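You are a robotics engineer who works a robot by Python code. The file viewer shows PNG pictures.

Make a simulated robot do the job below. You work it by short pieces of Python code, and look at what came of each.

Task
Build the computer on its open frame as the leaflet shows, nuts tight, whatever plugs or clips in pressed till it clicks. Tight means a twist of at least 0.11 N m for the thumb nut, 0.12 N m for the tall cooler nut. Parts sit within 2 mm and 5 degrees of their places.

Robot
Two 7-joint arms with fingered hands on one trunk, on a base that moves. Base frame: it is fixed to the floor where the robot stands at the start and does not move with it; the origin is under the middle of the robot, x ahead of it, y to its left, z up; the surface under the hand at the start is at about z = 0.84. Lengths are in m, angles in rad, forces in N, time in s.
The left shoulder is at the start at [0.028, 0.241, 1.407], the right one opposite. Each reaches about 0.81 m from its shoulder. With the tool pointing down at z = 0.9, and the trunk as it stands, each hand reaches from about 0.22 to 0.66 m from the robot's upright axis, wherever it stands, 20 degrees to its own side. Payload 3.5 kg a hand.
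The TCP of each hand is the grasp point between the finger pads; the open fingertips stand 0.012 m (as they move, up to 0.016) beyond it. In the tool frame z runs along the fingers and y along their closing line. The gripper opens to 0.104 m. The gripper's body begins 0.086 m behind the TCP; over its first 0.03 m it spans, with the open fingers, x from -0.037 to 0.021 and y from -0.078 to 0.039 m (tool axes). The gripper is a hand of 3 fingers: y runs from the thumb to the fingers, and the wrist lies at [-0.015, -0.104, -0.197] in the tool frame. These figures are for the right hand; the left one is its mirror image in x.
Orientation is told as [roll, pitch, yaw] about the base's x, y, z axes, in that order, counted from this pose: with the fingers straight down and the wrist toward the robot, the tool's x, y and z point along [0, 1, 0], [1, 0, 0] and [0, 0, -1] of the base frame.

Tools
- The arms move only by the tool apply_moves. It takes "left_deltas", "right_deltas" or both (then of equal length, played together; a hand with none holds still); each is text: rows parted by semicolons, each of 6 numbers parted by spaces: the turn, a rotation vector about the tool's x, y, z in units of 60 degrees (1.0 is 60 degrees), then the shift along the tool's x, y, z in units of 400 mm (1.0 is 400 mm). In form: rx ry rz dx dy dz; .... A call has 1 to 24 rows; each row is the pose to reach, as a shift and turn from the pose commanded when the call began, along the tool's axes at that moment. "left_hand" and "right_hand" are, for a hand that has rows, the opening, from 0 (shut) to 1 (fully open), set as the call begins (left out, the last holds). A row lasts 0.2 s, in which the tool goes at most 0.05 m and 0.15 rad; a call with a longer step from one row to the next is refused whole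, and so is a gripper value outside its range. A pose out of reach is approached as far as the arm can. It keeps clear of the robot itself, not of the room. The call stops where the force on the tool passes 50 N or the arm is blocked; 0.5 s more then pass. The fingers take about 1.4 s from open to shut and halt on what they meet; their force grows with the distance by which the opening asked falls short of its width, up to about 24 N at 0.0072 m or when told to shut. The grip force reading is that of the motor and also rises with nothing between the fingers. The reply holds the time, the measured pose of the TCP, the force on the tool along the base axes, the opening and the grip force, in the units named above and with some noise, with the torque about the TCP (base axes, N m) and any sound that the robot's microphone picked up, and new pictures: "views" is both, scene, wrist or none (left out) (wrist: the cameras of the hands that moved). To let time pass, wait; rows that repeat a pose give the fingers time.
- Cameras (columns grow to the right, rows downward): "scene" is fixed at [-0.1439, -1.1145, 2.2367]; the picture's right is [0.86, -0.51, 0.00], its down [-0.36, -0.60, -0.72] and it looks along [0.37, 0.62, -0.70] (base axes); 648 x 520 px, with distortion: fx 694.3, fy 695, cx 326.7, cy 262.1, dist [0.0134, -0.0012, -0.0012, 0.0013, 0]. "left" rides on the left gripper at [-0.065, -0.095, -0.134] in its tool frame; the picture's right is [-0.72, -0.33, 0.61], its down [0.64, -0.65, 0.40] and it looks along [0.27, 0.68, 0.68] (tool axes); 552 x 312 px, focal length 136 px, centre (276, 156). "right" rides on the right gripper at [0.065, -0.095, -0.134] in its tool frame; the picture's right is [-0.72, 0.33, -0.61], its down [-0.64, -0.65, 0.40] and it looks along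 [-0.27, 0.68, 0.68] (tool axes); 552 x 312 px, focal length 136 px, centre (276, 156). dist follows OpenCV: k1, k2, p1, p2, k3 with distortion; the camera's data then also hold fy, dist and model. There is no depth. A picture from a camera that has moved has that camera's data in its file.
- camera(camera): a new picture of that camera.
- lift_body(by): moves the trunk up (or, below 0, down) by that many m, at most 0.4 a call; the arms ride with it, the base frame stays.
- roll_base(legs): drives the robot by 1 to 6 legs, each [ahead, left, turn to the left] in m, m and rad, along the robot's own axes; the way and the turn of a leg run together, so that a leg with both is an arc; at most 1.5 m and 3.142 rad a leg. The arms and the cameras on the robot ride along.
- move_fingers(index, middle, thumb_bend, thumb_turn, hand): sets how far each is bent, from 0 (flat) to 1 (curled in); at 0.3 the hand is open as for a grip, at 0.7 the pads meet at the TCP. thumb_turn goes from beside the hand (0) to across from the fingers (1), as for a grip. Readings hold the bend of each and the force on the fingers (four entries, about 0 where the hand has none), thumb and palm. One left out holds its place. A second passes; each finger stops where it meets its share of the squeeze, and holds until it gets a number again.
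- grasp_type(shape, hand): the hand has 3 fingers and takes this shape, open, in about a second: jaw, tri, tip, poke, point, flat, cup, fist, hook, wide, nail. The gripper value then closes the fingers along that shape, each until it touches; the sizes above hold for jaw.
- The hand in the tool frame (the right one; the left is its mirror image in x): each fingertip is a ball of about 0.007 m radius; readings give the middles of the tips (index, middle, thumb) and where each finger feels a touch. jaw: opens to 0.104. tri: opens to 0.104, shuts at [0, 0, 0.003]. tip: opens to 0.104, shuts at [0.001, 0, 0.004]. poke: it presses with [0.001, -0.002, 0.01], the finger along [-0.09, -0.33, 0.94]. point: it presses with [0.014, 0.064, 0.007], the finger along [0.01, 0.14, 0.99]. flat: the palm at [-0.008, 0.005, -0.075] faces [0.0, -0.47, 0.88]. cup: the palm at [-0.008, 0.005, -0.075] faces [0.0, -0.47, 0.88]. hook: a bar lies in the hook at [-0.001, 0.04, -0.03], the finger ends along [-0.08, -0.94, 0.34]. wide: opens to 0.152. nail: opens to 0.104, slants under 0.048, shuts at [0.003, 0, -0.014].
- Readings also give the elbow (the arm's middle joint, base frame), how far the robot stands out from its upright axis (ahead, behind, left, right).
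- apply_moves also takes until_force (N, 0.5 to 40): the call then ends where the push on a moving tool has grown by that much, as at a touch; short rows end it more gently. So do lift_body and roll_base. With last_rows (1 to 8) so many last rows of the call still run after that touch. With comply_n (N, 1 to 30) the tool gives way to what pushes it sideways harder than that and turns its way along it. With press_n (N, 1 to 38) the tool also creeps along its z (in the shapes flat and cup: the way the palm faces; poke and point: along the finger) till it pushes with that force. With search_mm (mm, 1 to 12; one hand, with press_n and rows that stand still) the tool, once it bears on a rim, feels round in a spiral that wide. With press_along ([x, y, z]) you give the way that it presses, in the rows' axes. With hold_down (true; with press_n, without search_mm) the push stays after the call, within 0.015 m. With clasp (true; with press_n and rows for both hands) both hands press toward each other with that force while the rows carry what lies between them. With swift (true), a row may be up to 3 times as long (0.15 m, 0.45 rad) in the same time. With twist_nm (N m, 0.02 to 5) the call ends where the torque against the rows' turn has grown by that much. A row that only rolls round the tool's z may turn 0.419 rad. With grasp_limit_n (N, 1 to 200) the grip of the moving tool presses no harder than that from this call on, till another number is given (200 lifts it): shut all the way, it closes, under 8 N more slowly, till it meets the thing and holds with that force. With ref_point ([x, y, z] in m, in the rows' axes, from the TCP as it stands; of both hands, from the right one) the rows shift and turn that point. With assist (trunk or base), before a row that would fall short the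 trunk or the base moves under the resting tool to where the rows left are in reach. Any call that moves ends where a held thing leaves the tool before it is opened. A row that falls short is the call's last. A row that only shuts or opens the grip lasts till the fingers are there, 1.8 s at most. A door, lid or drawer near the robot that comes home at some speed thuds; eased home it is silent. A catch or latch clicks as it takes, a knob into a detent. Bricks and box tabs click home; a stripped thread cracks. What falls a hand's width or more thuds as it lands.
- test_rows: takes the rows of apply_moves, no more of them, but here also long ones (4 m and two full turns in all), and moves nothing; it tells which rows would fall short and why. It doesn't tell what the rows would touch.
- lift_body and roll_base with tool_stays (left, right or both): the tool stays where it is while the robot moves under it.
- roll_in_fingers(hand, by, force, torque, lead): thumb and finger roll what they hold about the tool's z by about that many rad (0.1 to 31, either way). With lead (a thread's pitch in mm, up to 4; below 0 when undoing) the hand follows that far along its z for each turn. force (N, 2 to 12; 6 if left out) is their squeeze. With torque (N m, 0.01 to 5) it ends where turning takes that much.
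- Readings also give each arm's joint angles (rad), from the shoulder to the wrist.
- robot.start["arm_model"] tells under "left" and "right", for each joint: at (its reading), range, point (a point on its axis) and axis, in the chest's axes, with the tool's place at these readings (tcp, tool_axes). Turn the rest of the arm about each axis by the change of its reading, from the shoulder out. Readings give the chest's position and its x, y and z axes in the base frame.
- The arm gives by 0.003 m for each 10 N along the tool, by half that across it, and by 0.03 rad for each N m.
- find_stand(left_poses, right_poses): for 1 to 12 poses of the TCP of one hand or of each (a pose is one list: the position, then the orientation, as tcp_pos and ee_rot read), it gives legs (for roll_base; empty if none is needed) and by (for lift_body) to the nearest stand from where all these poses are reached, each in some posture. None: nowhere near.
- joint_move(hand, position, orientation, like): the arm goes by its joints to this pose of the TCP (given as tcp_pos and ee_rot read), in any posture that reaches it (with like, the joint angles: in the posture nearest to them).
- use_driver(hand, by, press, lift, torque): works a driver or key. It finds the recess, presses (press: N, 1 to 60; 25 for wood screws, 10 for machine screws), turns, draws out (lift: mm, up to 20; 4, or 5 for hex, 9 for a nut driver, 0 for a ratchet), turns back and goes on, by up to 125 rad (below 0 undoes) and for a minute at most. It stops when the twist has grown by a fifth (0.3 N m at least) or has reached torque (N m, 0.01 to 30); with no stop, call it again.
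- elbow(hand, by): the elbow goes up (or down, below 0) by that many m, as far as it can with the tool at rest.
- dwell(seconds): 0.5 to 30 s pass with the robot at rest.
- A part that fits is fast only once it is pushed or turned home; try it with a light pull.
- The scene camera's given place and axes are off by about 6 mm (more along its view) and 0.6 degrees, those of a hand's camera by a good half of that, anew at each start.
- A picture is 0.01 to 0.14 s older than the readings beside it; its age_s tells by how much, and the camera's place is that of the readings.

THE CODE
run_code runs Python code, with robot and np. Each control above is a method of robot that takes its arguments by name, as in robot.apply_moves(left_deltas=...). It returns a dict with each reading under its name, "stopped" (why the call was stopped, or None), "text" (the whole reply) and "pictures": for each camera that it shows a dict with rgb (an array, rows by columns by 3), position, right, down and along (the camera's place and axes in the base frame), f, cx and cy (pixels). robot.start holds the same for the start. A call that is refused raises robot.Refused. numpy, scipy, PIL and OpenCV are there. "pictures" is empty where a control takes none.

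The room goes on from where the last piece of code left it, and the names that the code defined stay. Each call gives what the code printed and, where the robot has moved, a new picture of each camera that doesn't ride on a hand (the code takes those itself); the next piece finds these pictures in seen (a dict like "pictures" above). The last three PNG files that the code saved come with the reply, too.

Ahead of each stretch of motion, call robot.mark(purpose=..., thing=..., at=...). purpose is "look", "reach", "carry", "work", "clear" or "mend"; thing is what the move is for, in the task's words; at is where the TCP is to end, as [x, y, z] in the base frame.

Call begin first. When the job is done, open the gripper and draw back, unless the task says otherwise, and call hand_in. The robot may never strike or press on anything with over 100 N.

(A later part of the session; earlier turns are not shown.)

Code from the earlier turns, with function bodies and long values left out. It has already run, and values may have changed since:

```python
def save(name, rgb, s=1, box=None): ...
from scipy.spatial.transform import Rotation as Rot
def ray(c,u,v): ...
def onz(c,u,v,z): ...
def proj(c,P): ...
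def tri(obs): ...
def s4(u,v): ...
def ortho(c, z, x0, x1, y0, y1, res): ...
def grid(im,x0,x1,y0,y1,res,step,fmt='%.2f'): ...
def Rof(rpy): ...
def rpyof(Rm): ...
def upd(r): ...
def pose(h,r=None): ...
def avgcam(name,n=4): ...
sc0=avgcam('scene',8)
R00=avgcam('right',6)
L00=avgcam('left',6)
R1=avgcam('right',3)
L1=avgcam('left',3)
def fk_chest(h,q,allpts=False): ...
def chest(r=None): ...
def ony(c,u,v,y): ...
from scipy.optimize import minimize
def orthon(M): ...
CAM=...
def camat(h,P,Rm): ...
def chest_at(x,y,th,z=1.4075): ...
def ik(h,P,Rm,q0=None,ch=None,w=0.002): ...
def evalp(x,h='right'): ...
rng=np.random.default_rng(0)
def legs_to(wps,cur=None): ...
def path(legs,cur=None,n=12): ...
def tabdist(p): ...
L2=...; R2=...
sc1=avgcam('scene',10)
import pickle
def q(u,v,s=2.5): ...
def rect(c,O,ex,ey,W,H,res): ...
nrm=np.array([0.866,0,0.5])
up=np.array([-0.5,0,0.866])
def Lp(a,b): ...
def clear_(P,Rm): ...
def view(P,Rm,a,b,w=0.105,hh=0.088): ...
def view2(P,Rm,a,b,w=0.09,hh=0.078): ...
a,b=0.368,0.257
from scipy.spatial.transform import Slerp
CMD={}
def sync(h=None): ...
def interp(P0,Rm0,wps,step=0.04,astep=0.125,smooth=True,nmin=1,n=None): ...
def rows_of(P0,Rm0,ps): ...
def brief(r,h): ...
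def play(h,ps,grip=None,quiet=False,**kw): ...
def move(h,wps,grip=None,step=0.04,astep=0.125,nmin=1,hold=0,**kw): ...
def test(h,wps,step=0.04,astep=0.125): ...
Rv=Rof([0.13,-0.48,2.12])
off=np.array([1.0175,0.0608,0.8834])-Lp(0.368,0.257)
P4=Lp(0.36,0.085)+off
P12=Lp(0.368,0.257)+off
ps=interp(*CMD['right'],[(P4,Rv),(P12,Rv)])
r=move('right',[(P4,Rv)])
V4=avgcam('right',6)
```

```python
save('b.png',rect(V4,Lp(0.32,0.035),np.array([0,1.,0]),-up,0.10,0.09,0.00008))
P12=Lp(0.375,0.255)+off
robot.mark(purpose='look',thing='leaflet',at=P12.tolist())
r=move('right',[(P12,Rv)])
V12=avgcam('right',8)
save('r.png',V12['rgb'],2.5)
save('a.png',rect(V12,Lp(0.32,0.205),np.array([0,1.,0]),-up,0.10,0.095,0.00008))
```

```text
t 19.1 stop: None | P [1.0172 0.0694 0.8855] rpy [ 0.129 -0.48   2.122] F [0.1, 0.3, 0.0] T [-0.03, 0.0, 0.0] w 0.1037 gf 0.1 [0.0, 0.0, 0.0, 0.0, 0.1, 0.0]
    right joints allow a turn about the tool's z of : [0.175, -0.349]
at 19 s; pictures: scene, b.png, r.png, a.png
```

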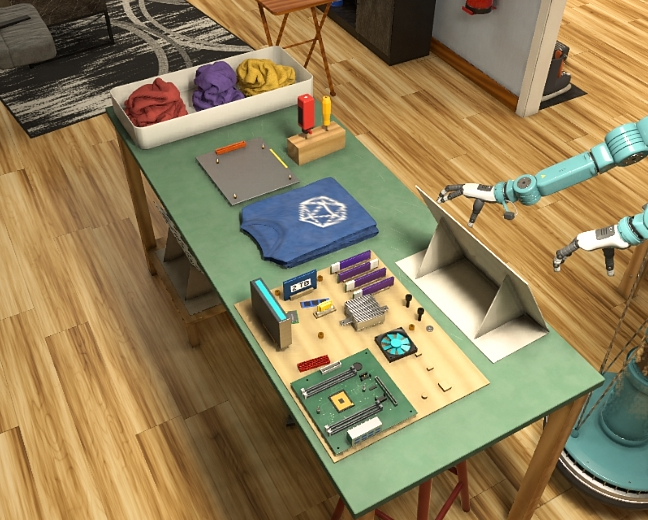

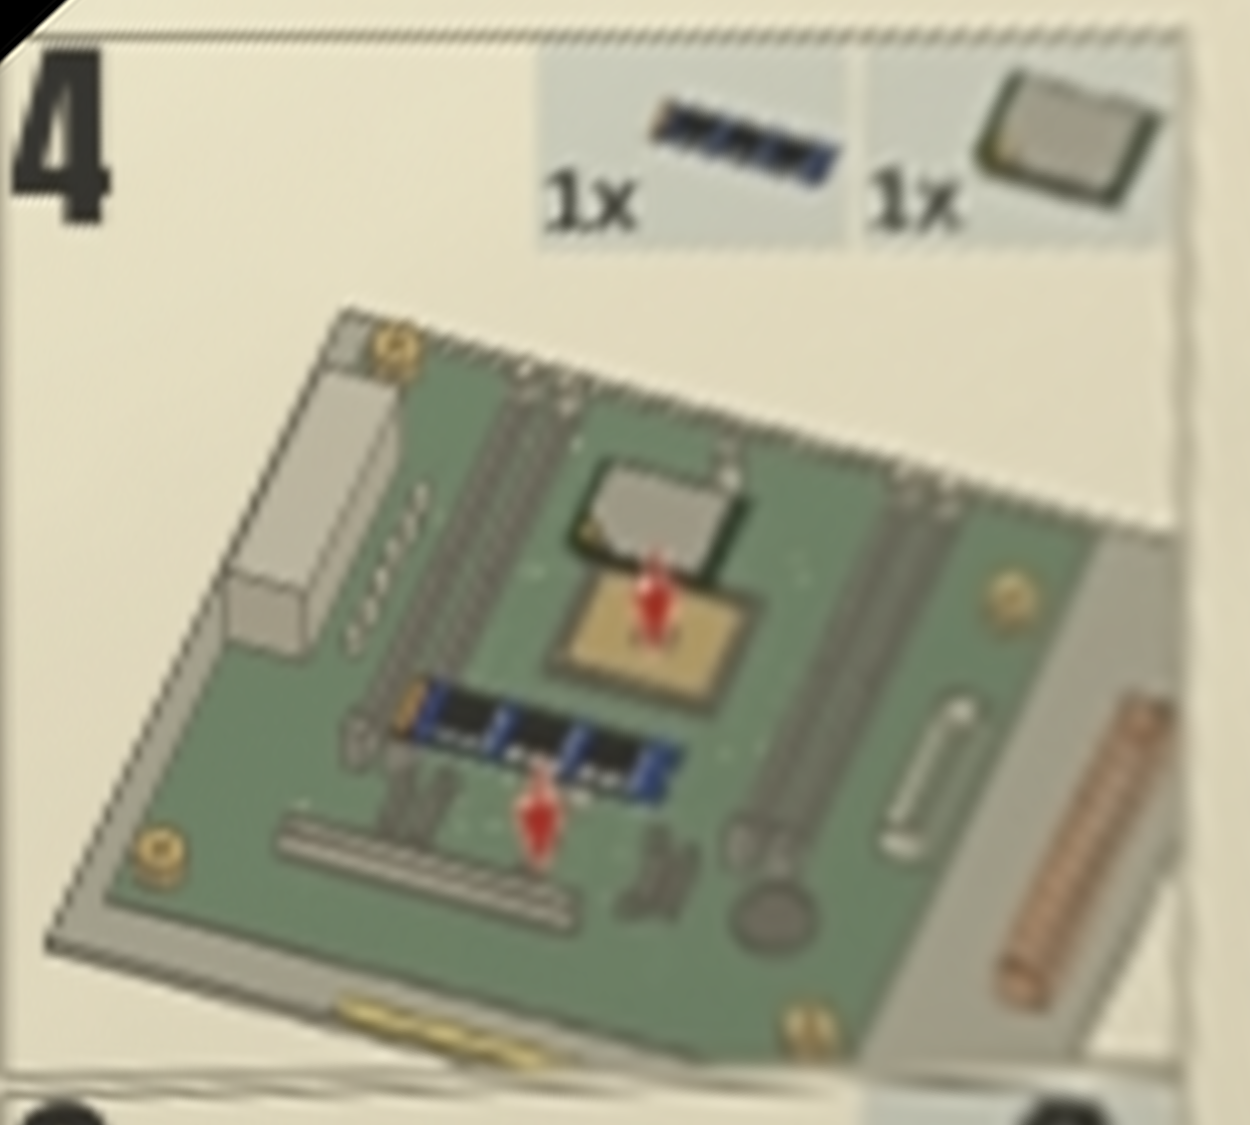

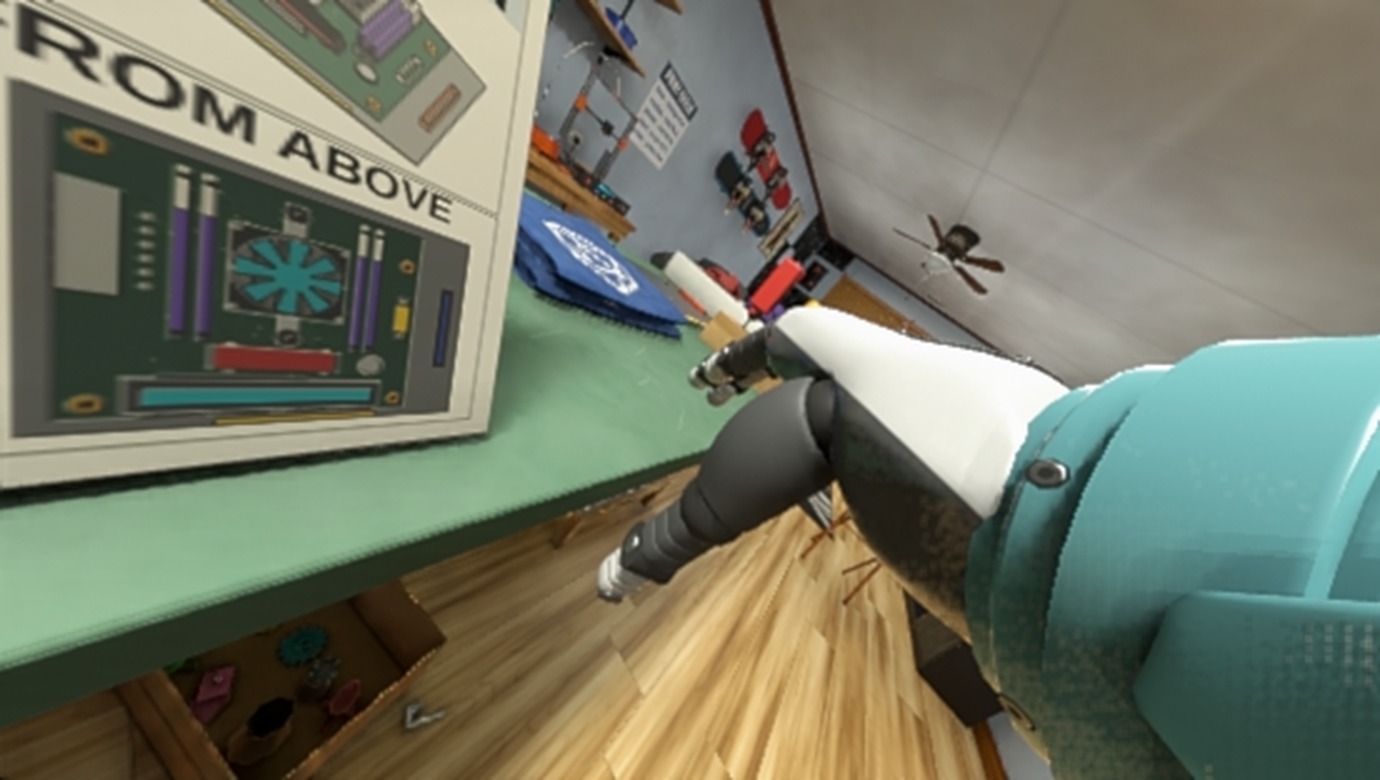

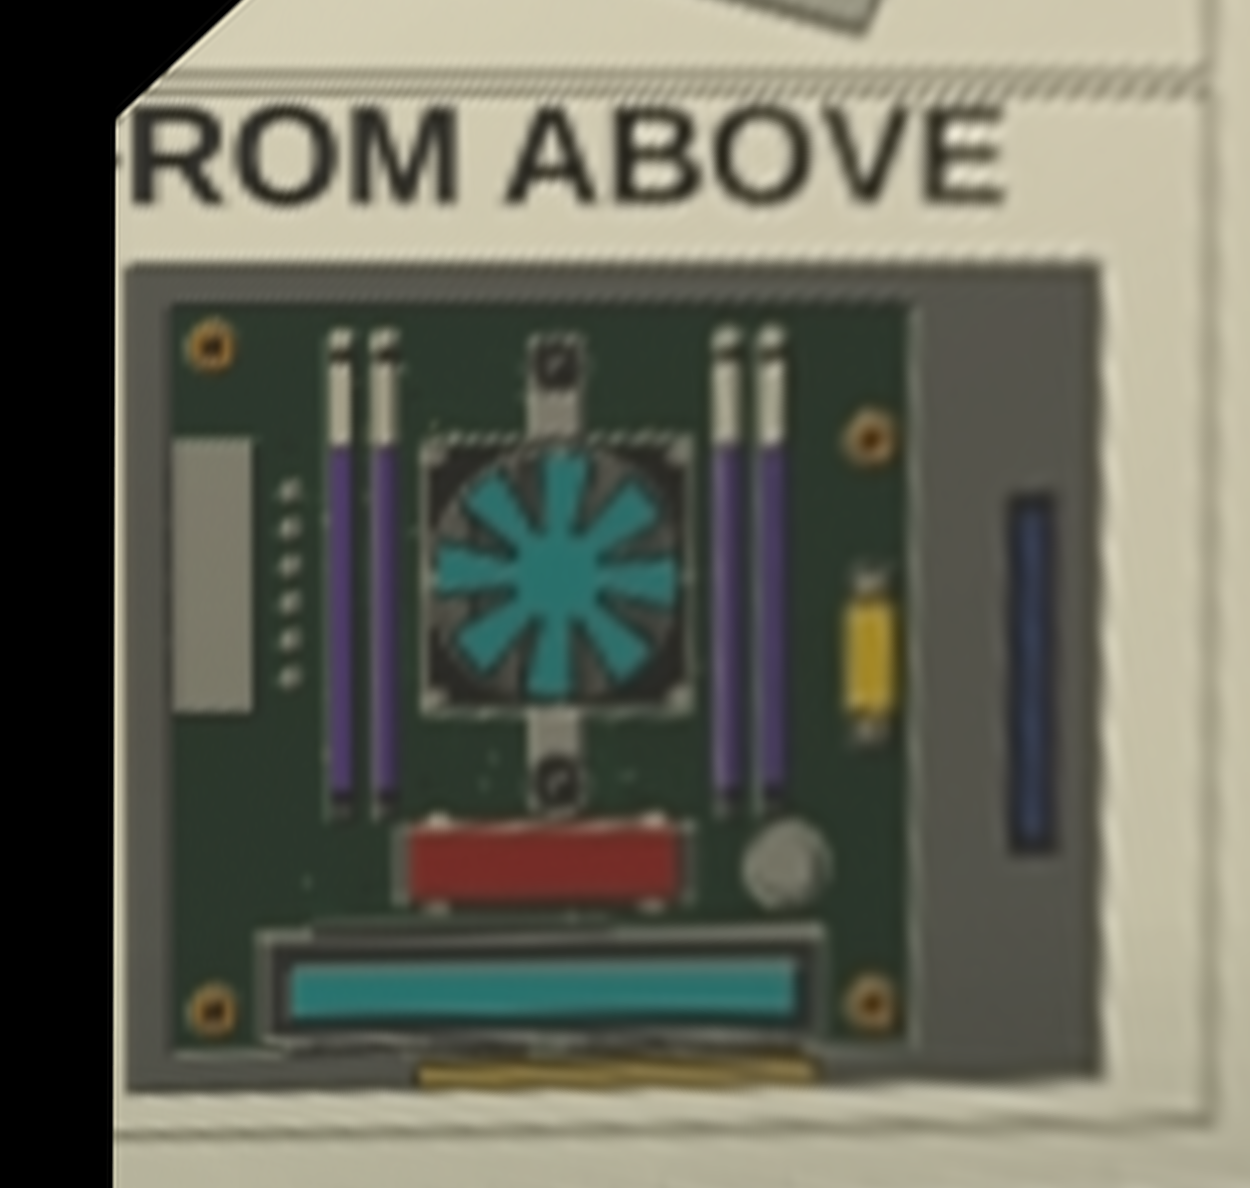

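```python
P11=Lp(0.272,0.25)+off; P10=Lp(0.178,0.24)+off; P9=Lp(0.08,0.24)+off
print(test('right',[(P11,Rv),(P10,Rv),(P9,Rv)]))
robot.mark(purpose='look',thing='leaflet',at=P10.tolist())
r=move('right',[(P11,Rv)]); V11=avgcam('right',6)
r=move('right',[(P10,Rv)]); V10=avgcam('right',6)
save('a.png',rect(V11,Lp(0.215,0.12),np.array([0,1.,0]),-up,0.21,0.185,0.00014))
save('b.png',rect(V10,Lp(0.115,0.11),np.array([0,1.,0]),-up,0.21,0.195,0.00014))
```

```text
every row is in reach
right fingertips at the last pose, as now bent (base frame): [[0.977, -0.185, 0.922], [0.99, -0.175, 0.92], [1.036, -0.271, 0.868]]
t 20.2 stop: None | P [ 1.013  -0.0363  0.8896] rpy [ 0.129 -0.481  2.118] F [0.2, 0.1, -0.4] T [0.03, 0.0, 0.01] w 0.1037 gf 0.1 [0.1, 0.0, 0.1, 0.1, 0.0, 0.0]
    right joints allow a turn about the tool's z of : [1.047, -2.094]
t 21.2 stop: None | P [ 1.0092 -0.1286  0.8968] rpy [ 0.129 -0.481  2.119] F [-0.7, -0.1, -0.6] T [-0.01, 0.03, 0.02] w 0.1037 gf 0.0 [0.0, 0.0, 0.0, 0.0, 0.1, 0.1]
    right joints allow a turn about the tool's z of : [0.175, -2.967]
at 21 s; pictures: scene, a.png, b.png
```

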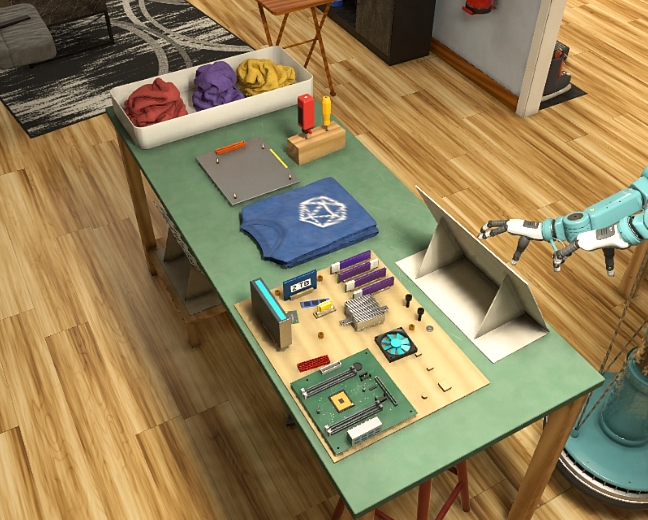

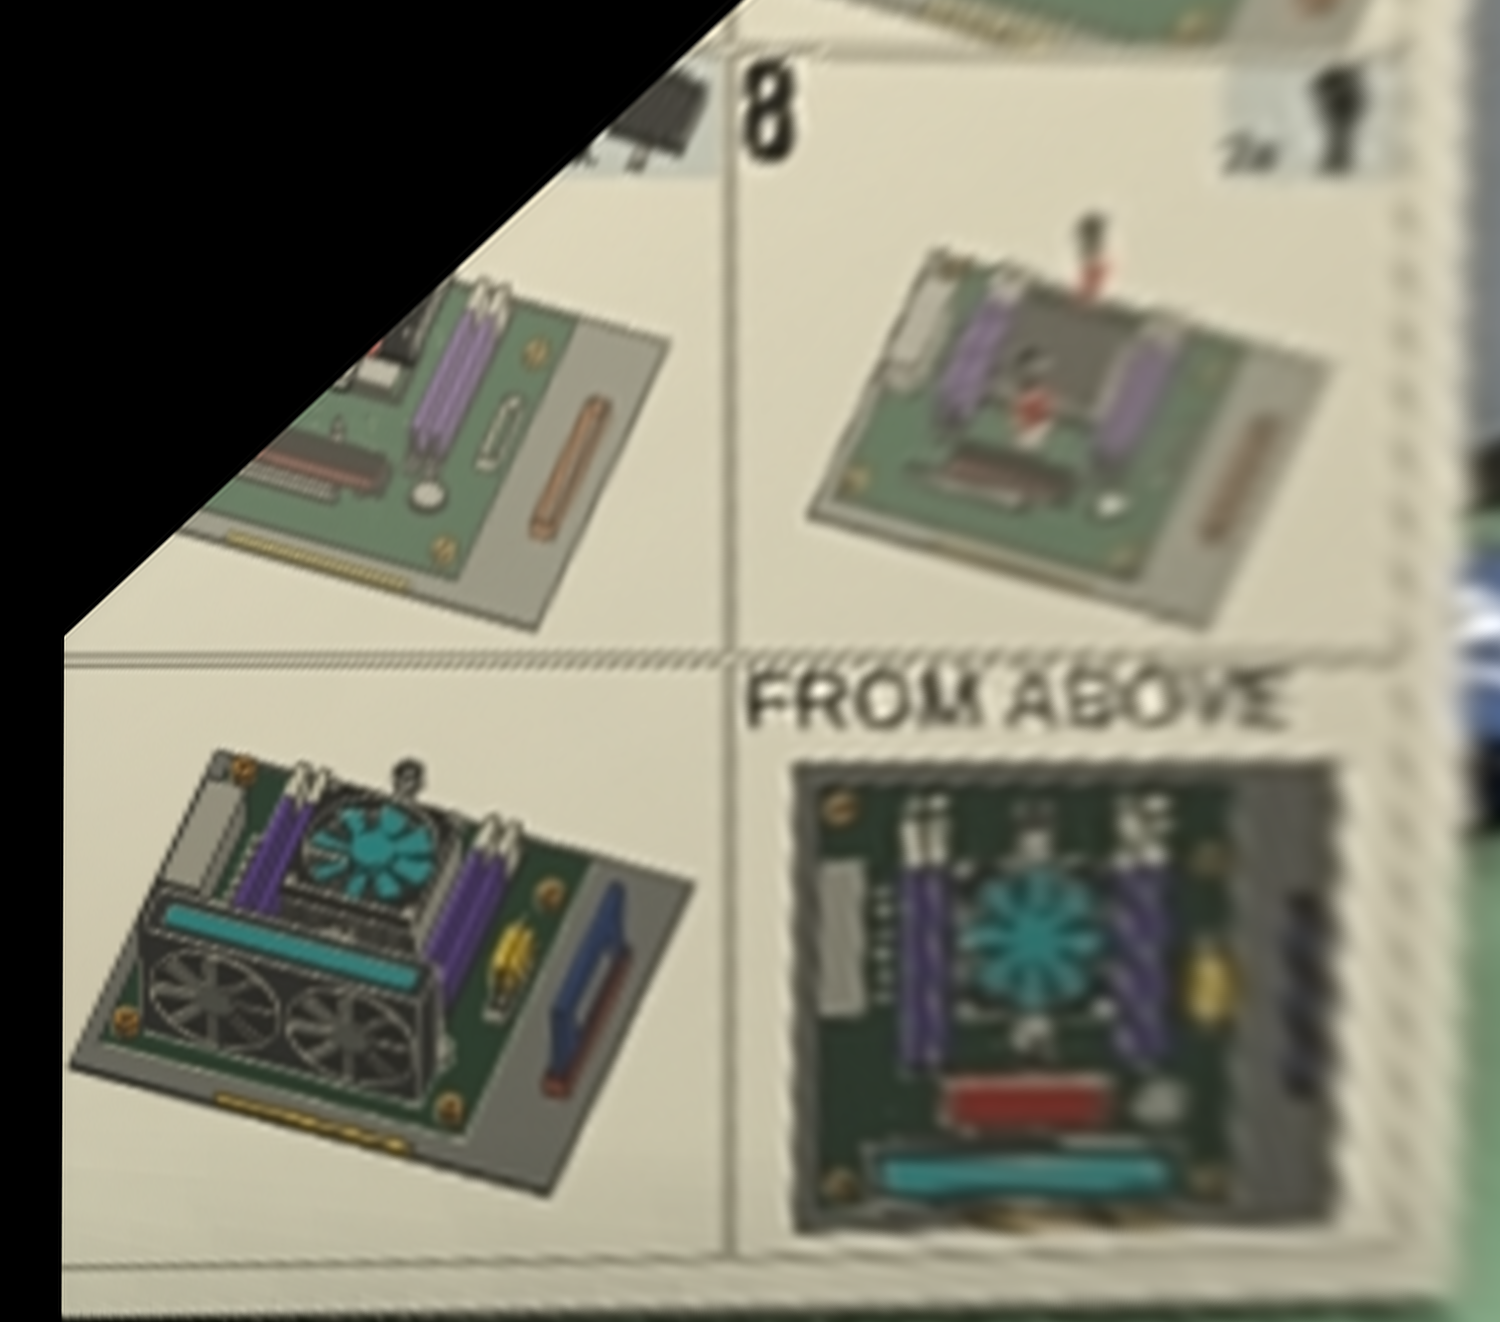

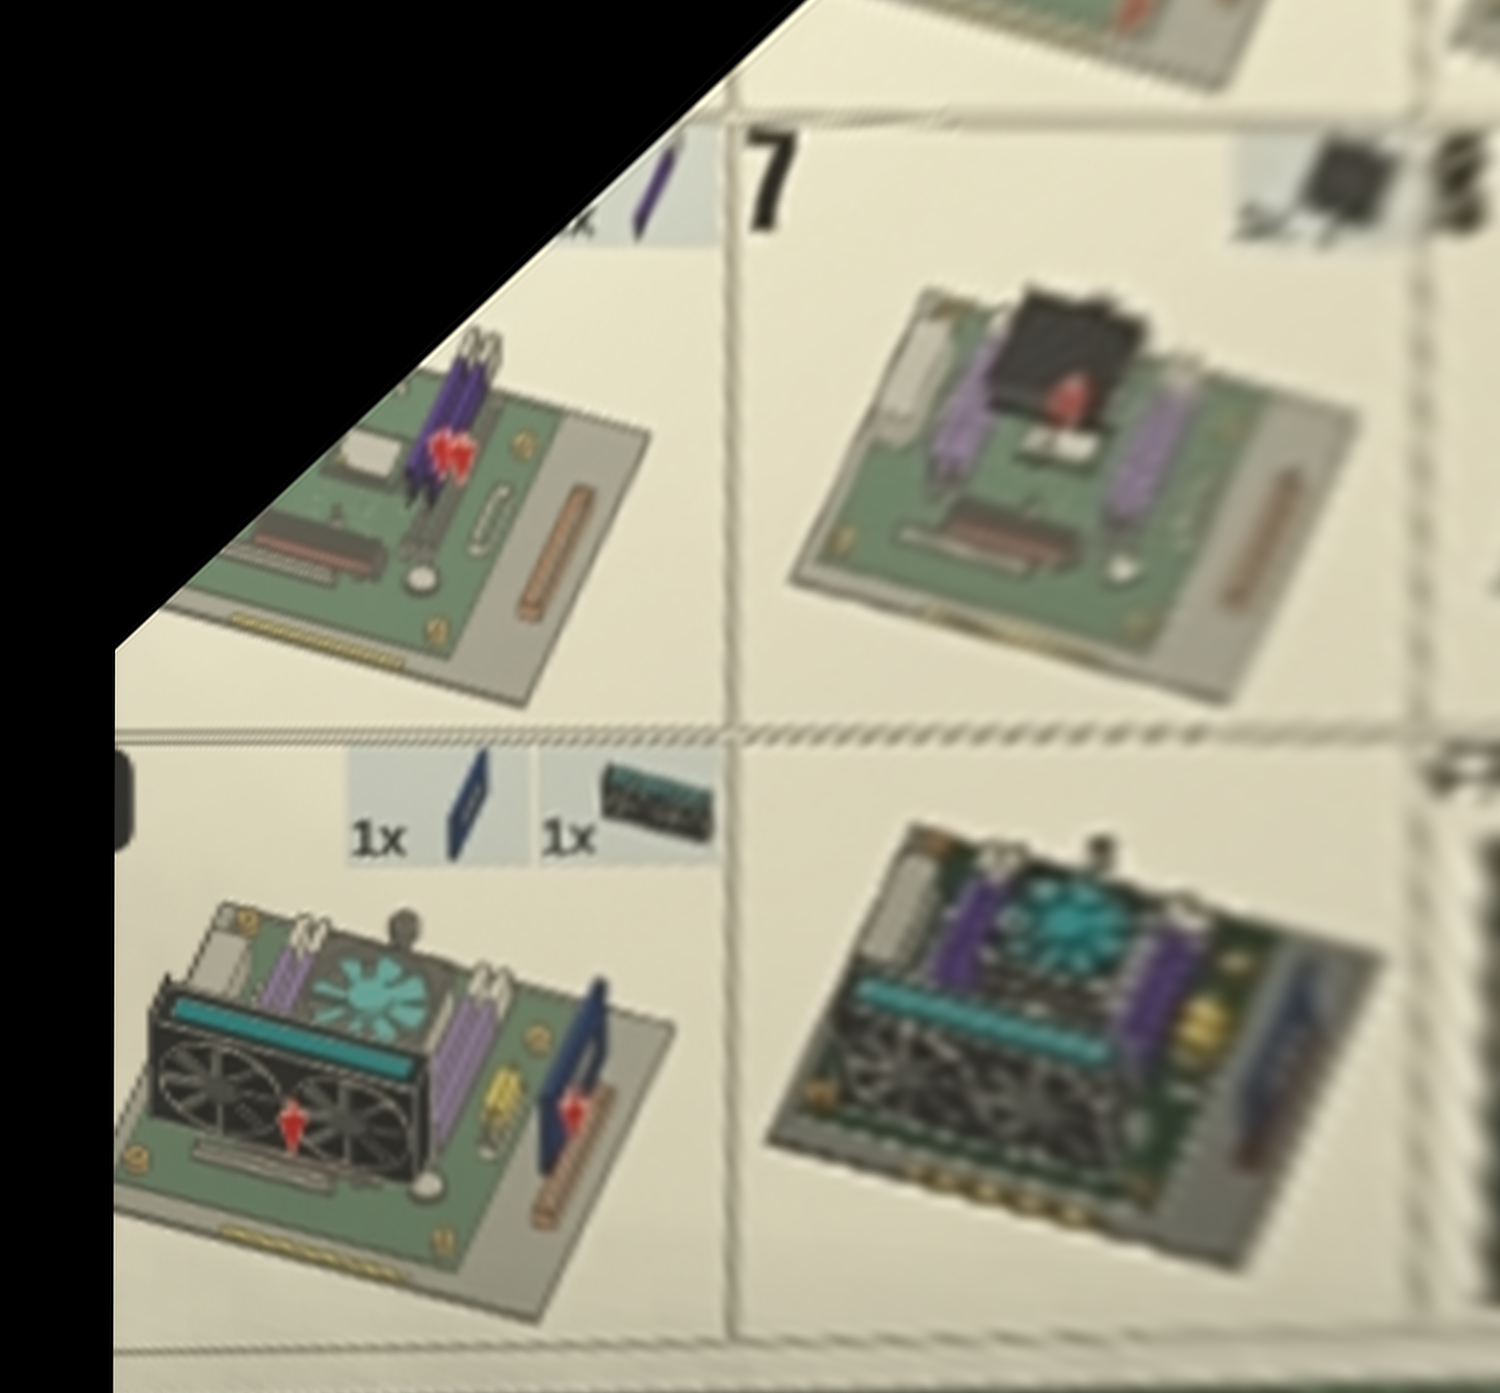

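```python
P9=Lp(0.072,0.212)+off+nrm*0.004
robot.mark(purpose='look',thing='leaflet',at=P9.tolist())
r=move('right',[(P9,Rv)]); V9=avgcam('right',6)
save('a.png',rect(V9,Lp(0.015,0.11),np.array([0,1.,0]),-up,0.21,0.195,0.00014))
save('b.png',rect(V9,Lp(0.02,0.205),np.array([0,1.,0]),-up,0.10,0.095,0.00008))
save('c.png',rect(V11,Lp(0.22,0.21),np.array([0,1.,0]),-up,0.10,0.085,0.00008))
```

```text
t 22.3 stop: None | P [ 0.9989 -0.2353  0.9241] rpy [ 0.13  -0.481  2.118] F [0.5, -0.8, 0.5] T [0.0, -0.02, 0.0] w 0.1037 gf 0.1 [0.1, 0.1, 0.0, 0.0, 0.0, 0.0]
    right joints allow a turn about the tool's z of : [0.0, -2.094]
at 22 s; pictures: scene, a.png, b.png, c.png
```

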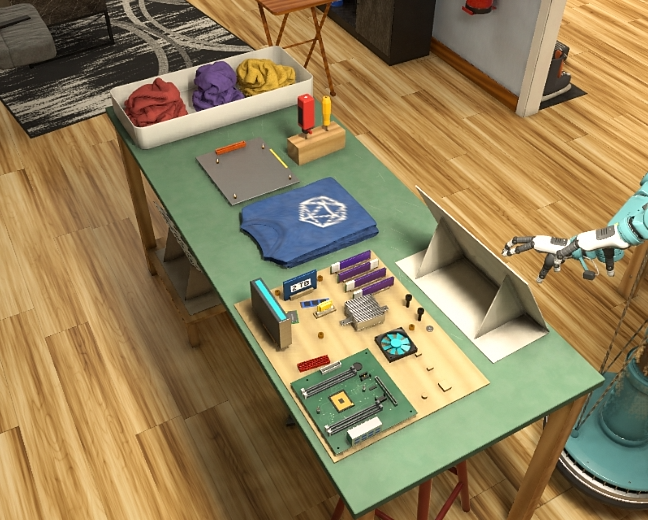

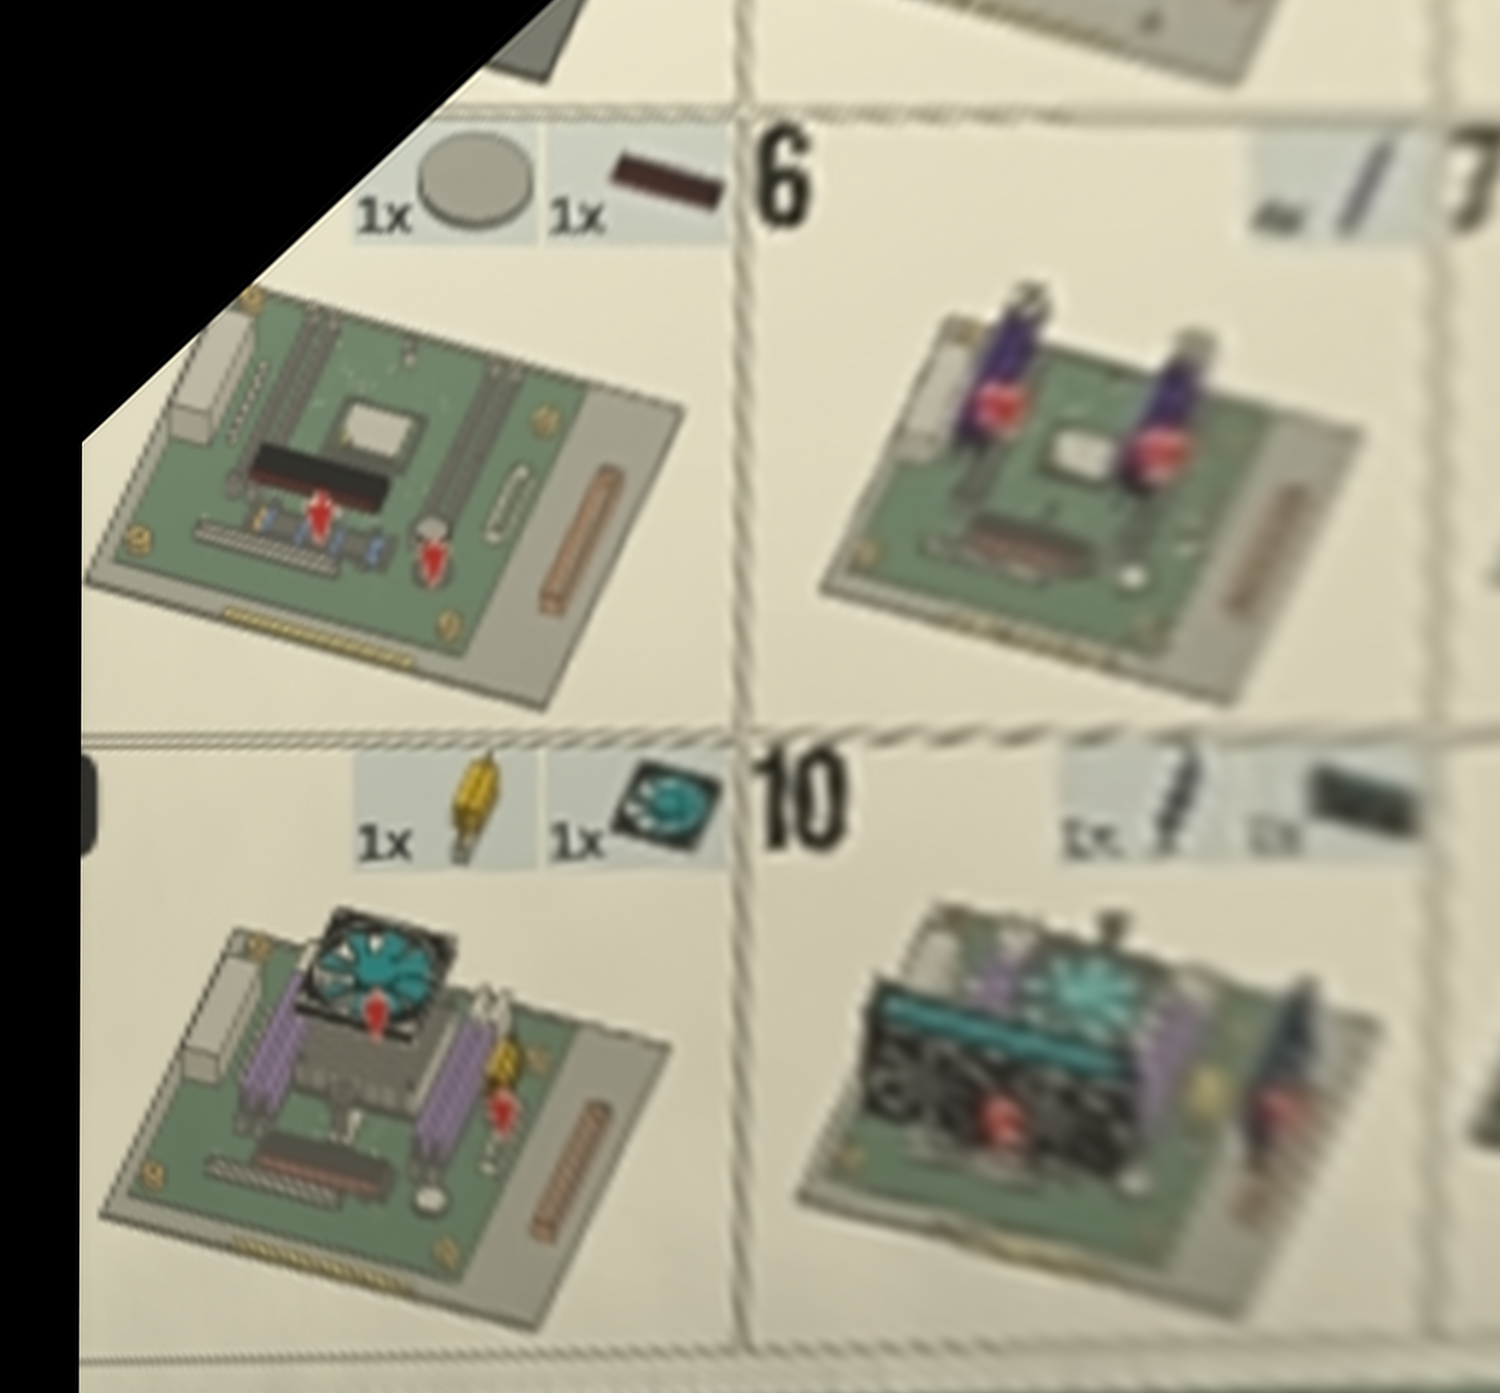

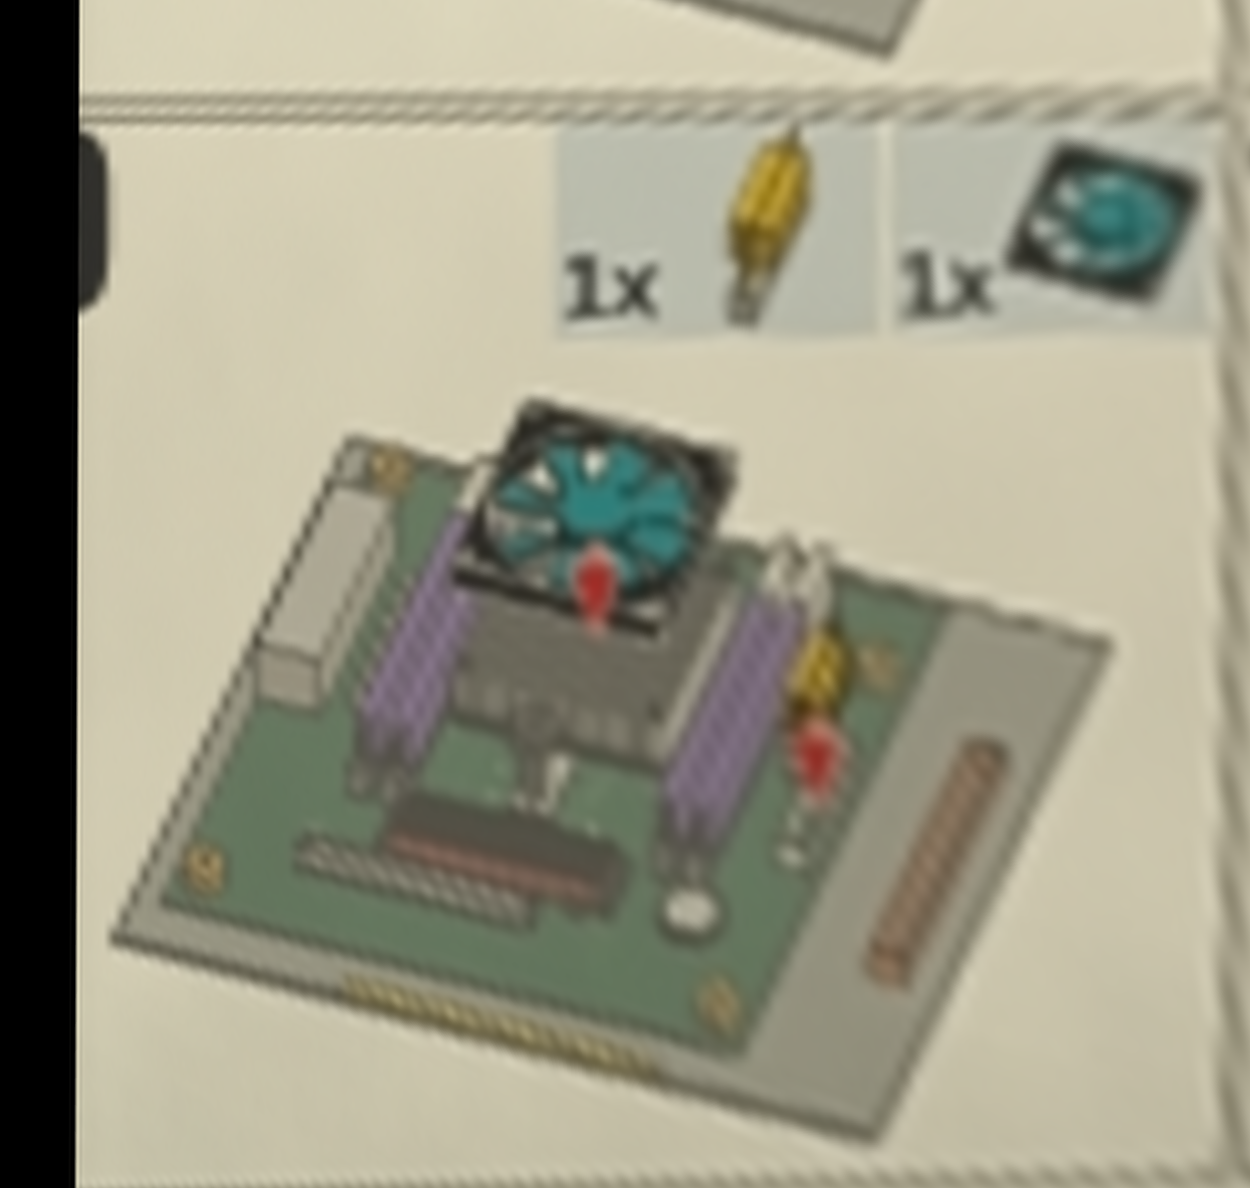

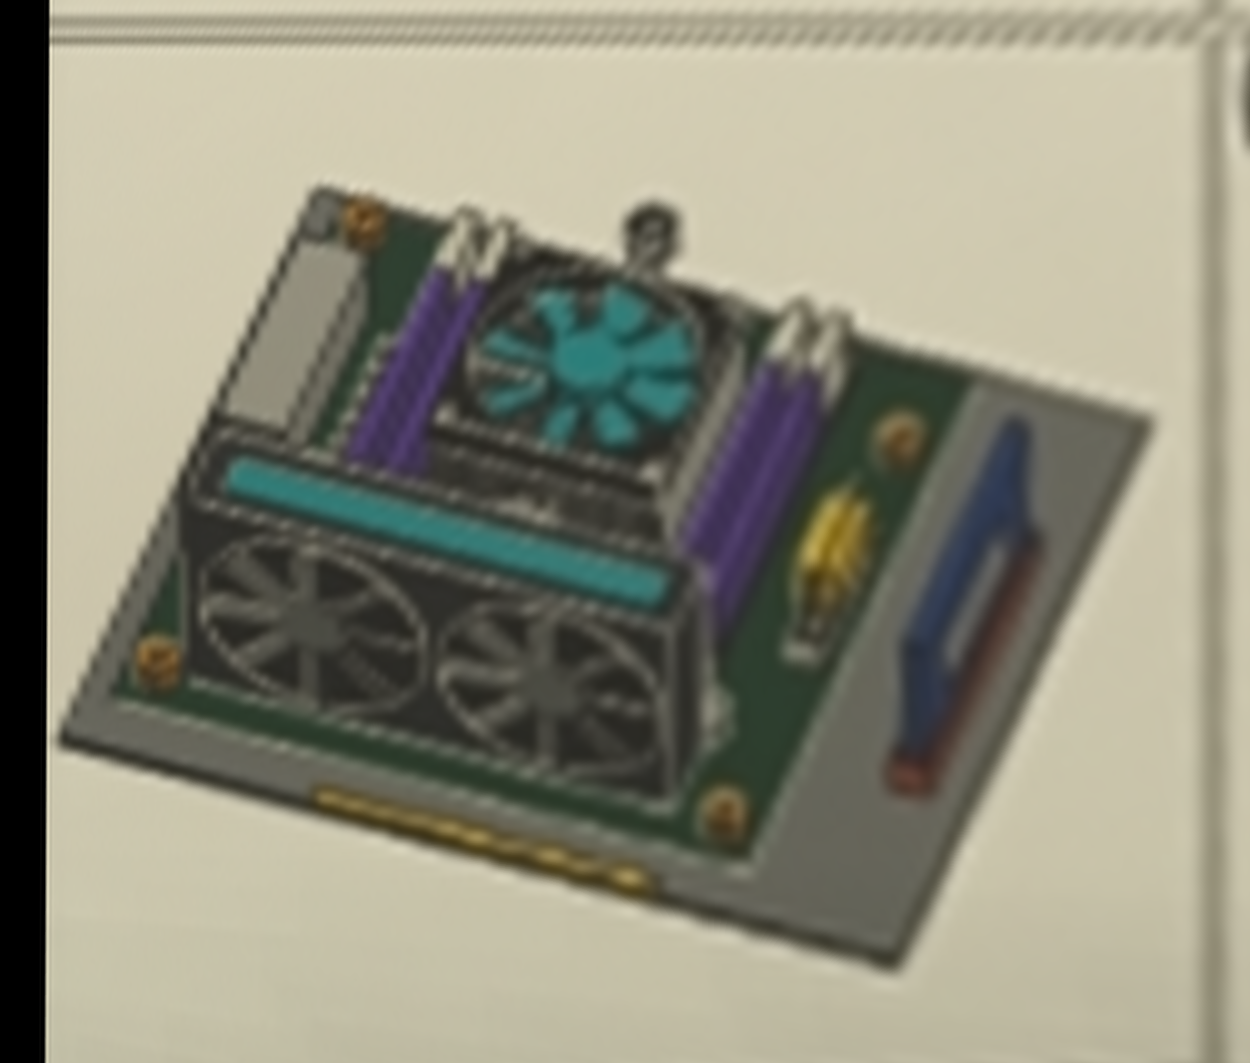

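```python
pickle.dump(dict(sc0=sc0,sc1=sc1,R00=R00,L00=L00,R1=R1,L1=L1,R2=R2,L2=L2,V4=V4,V12=V12,V11=V11,V10=V10,V9=V9),open('views0.pkl','wb'))
rr=[robot.camera(camera='right') for _ in range(6)]
print(rr[0].keys()); print(rr[0]['text'])
for x in rr:
    c=x['pictures']['right']; print(np.array(c['position']).round(5),np.array(c['along']).round(5),x.get('right_tcp_pos'),x.get('right_ee_rot'))
ims=np.array([x['pictures']['right']['rgb'] for x in rr]).astype(float); print('noise',ims.std(0).mean(), ims.mean((1,2,3)))
save('a.png',R1['rgb'],7,(0,40,200,210))
save('b.png',L1['rgb'],9,(260,130,400,265))
save('c.png',sc1['rgb'],9,(280,335,430,470))
```

```text
dict_keys(['stopped', 'text', 'taken', 'pictures'])
taken
[ 1.0376 -0.3864  1.0056] [-0.3331  0.8903 -0.3106] None None
[ 1.0376 -0.3864  1.0056] [-0.3331  0.8903 -0.3106] None None
[ 1.0376 -0.3864  1.0056] [-0.3331  0.8903 -0.3106] None None
[ 1.0376 -0.3864  1.0056] [-0.3331  0.8903 -0.3106] None None
[ 1.0376 -0.3864  1.0056] [-0.3331  0.8903 -0.3106] None None
[ 1.0376 -0.3864  1.0056] [-0.3331  0.8903 -0.3106] None None
noise 9.24379327375856 [128.3962 142.6548 150.6923 126.4709 131.6448 126.1427]
at 22 s; pictures: a.png, b.png, c.png
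```

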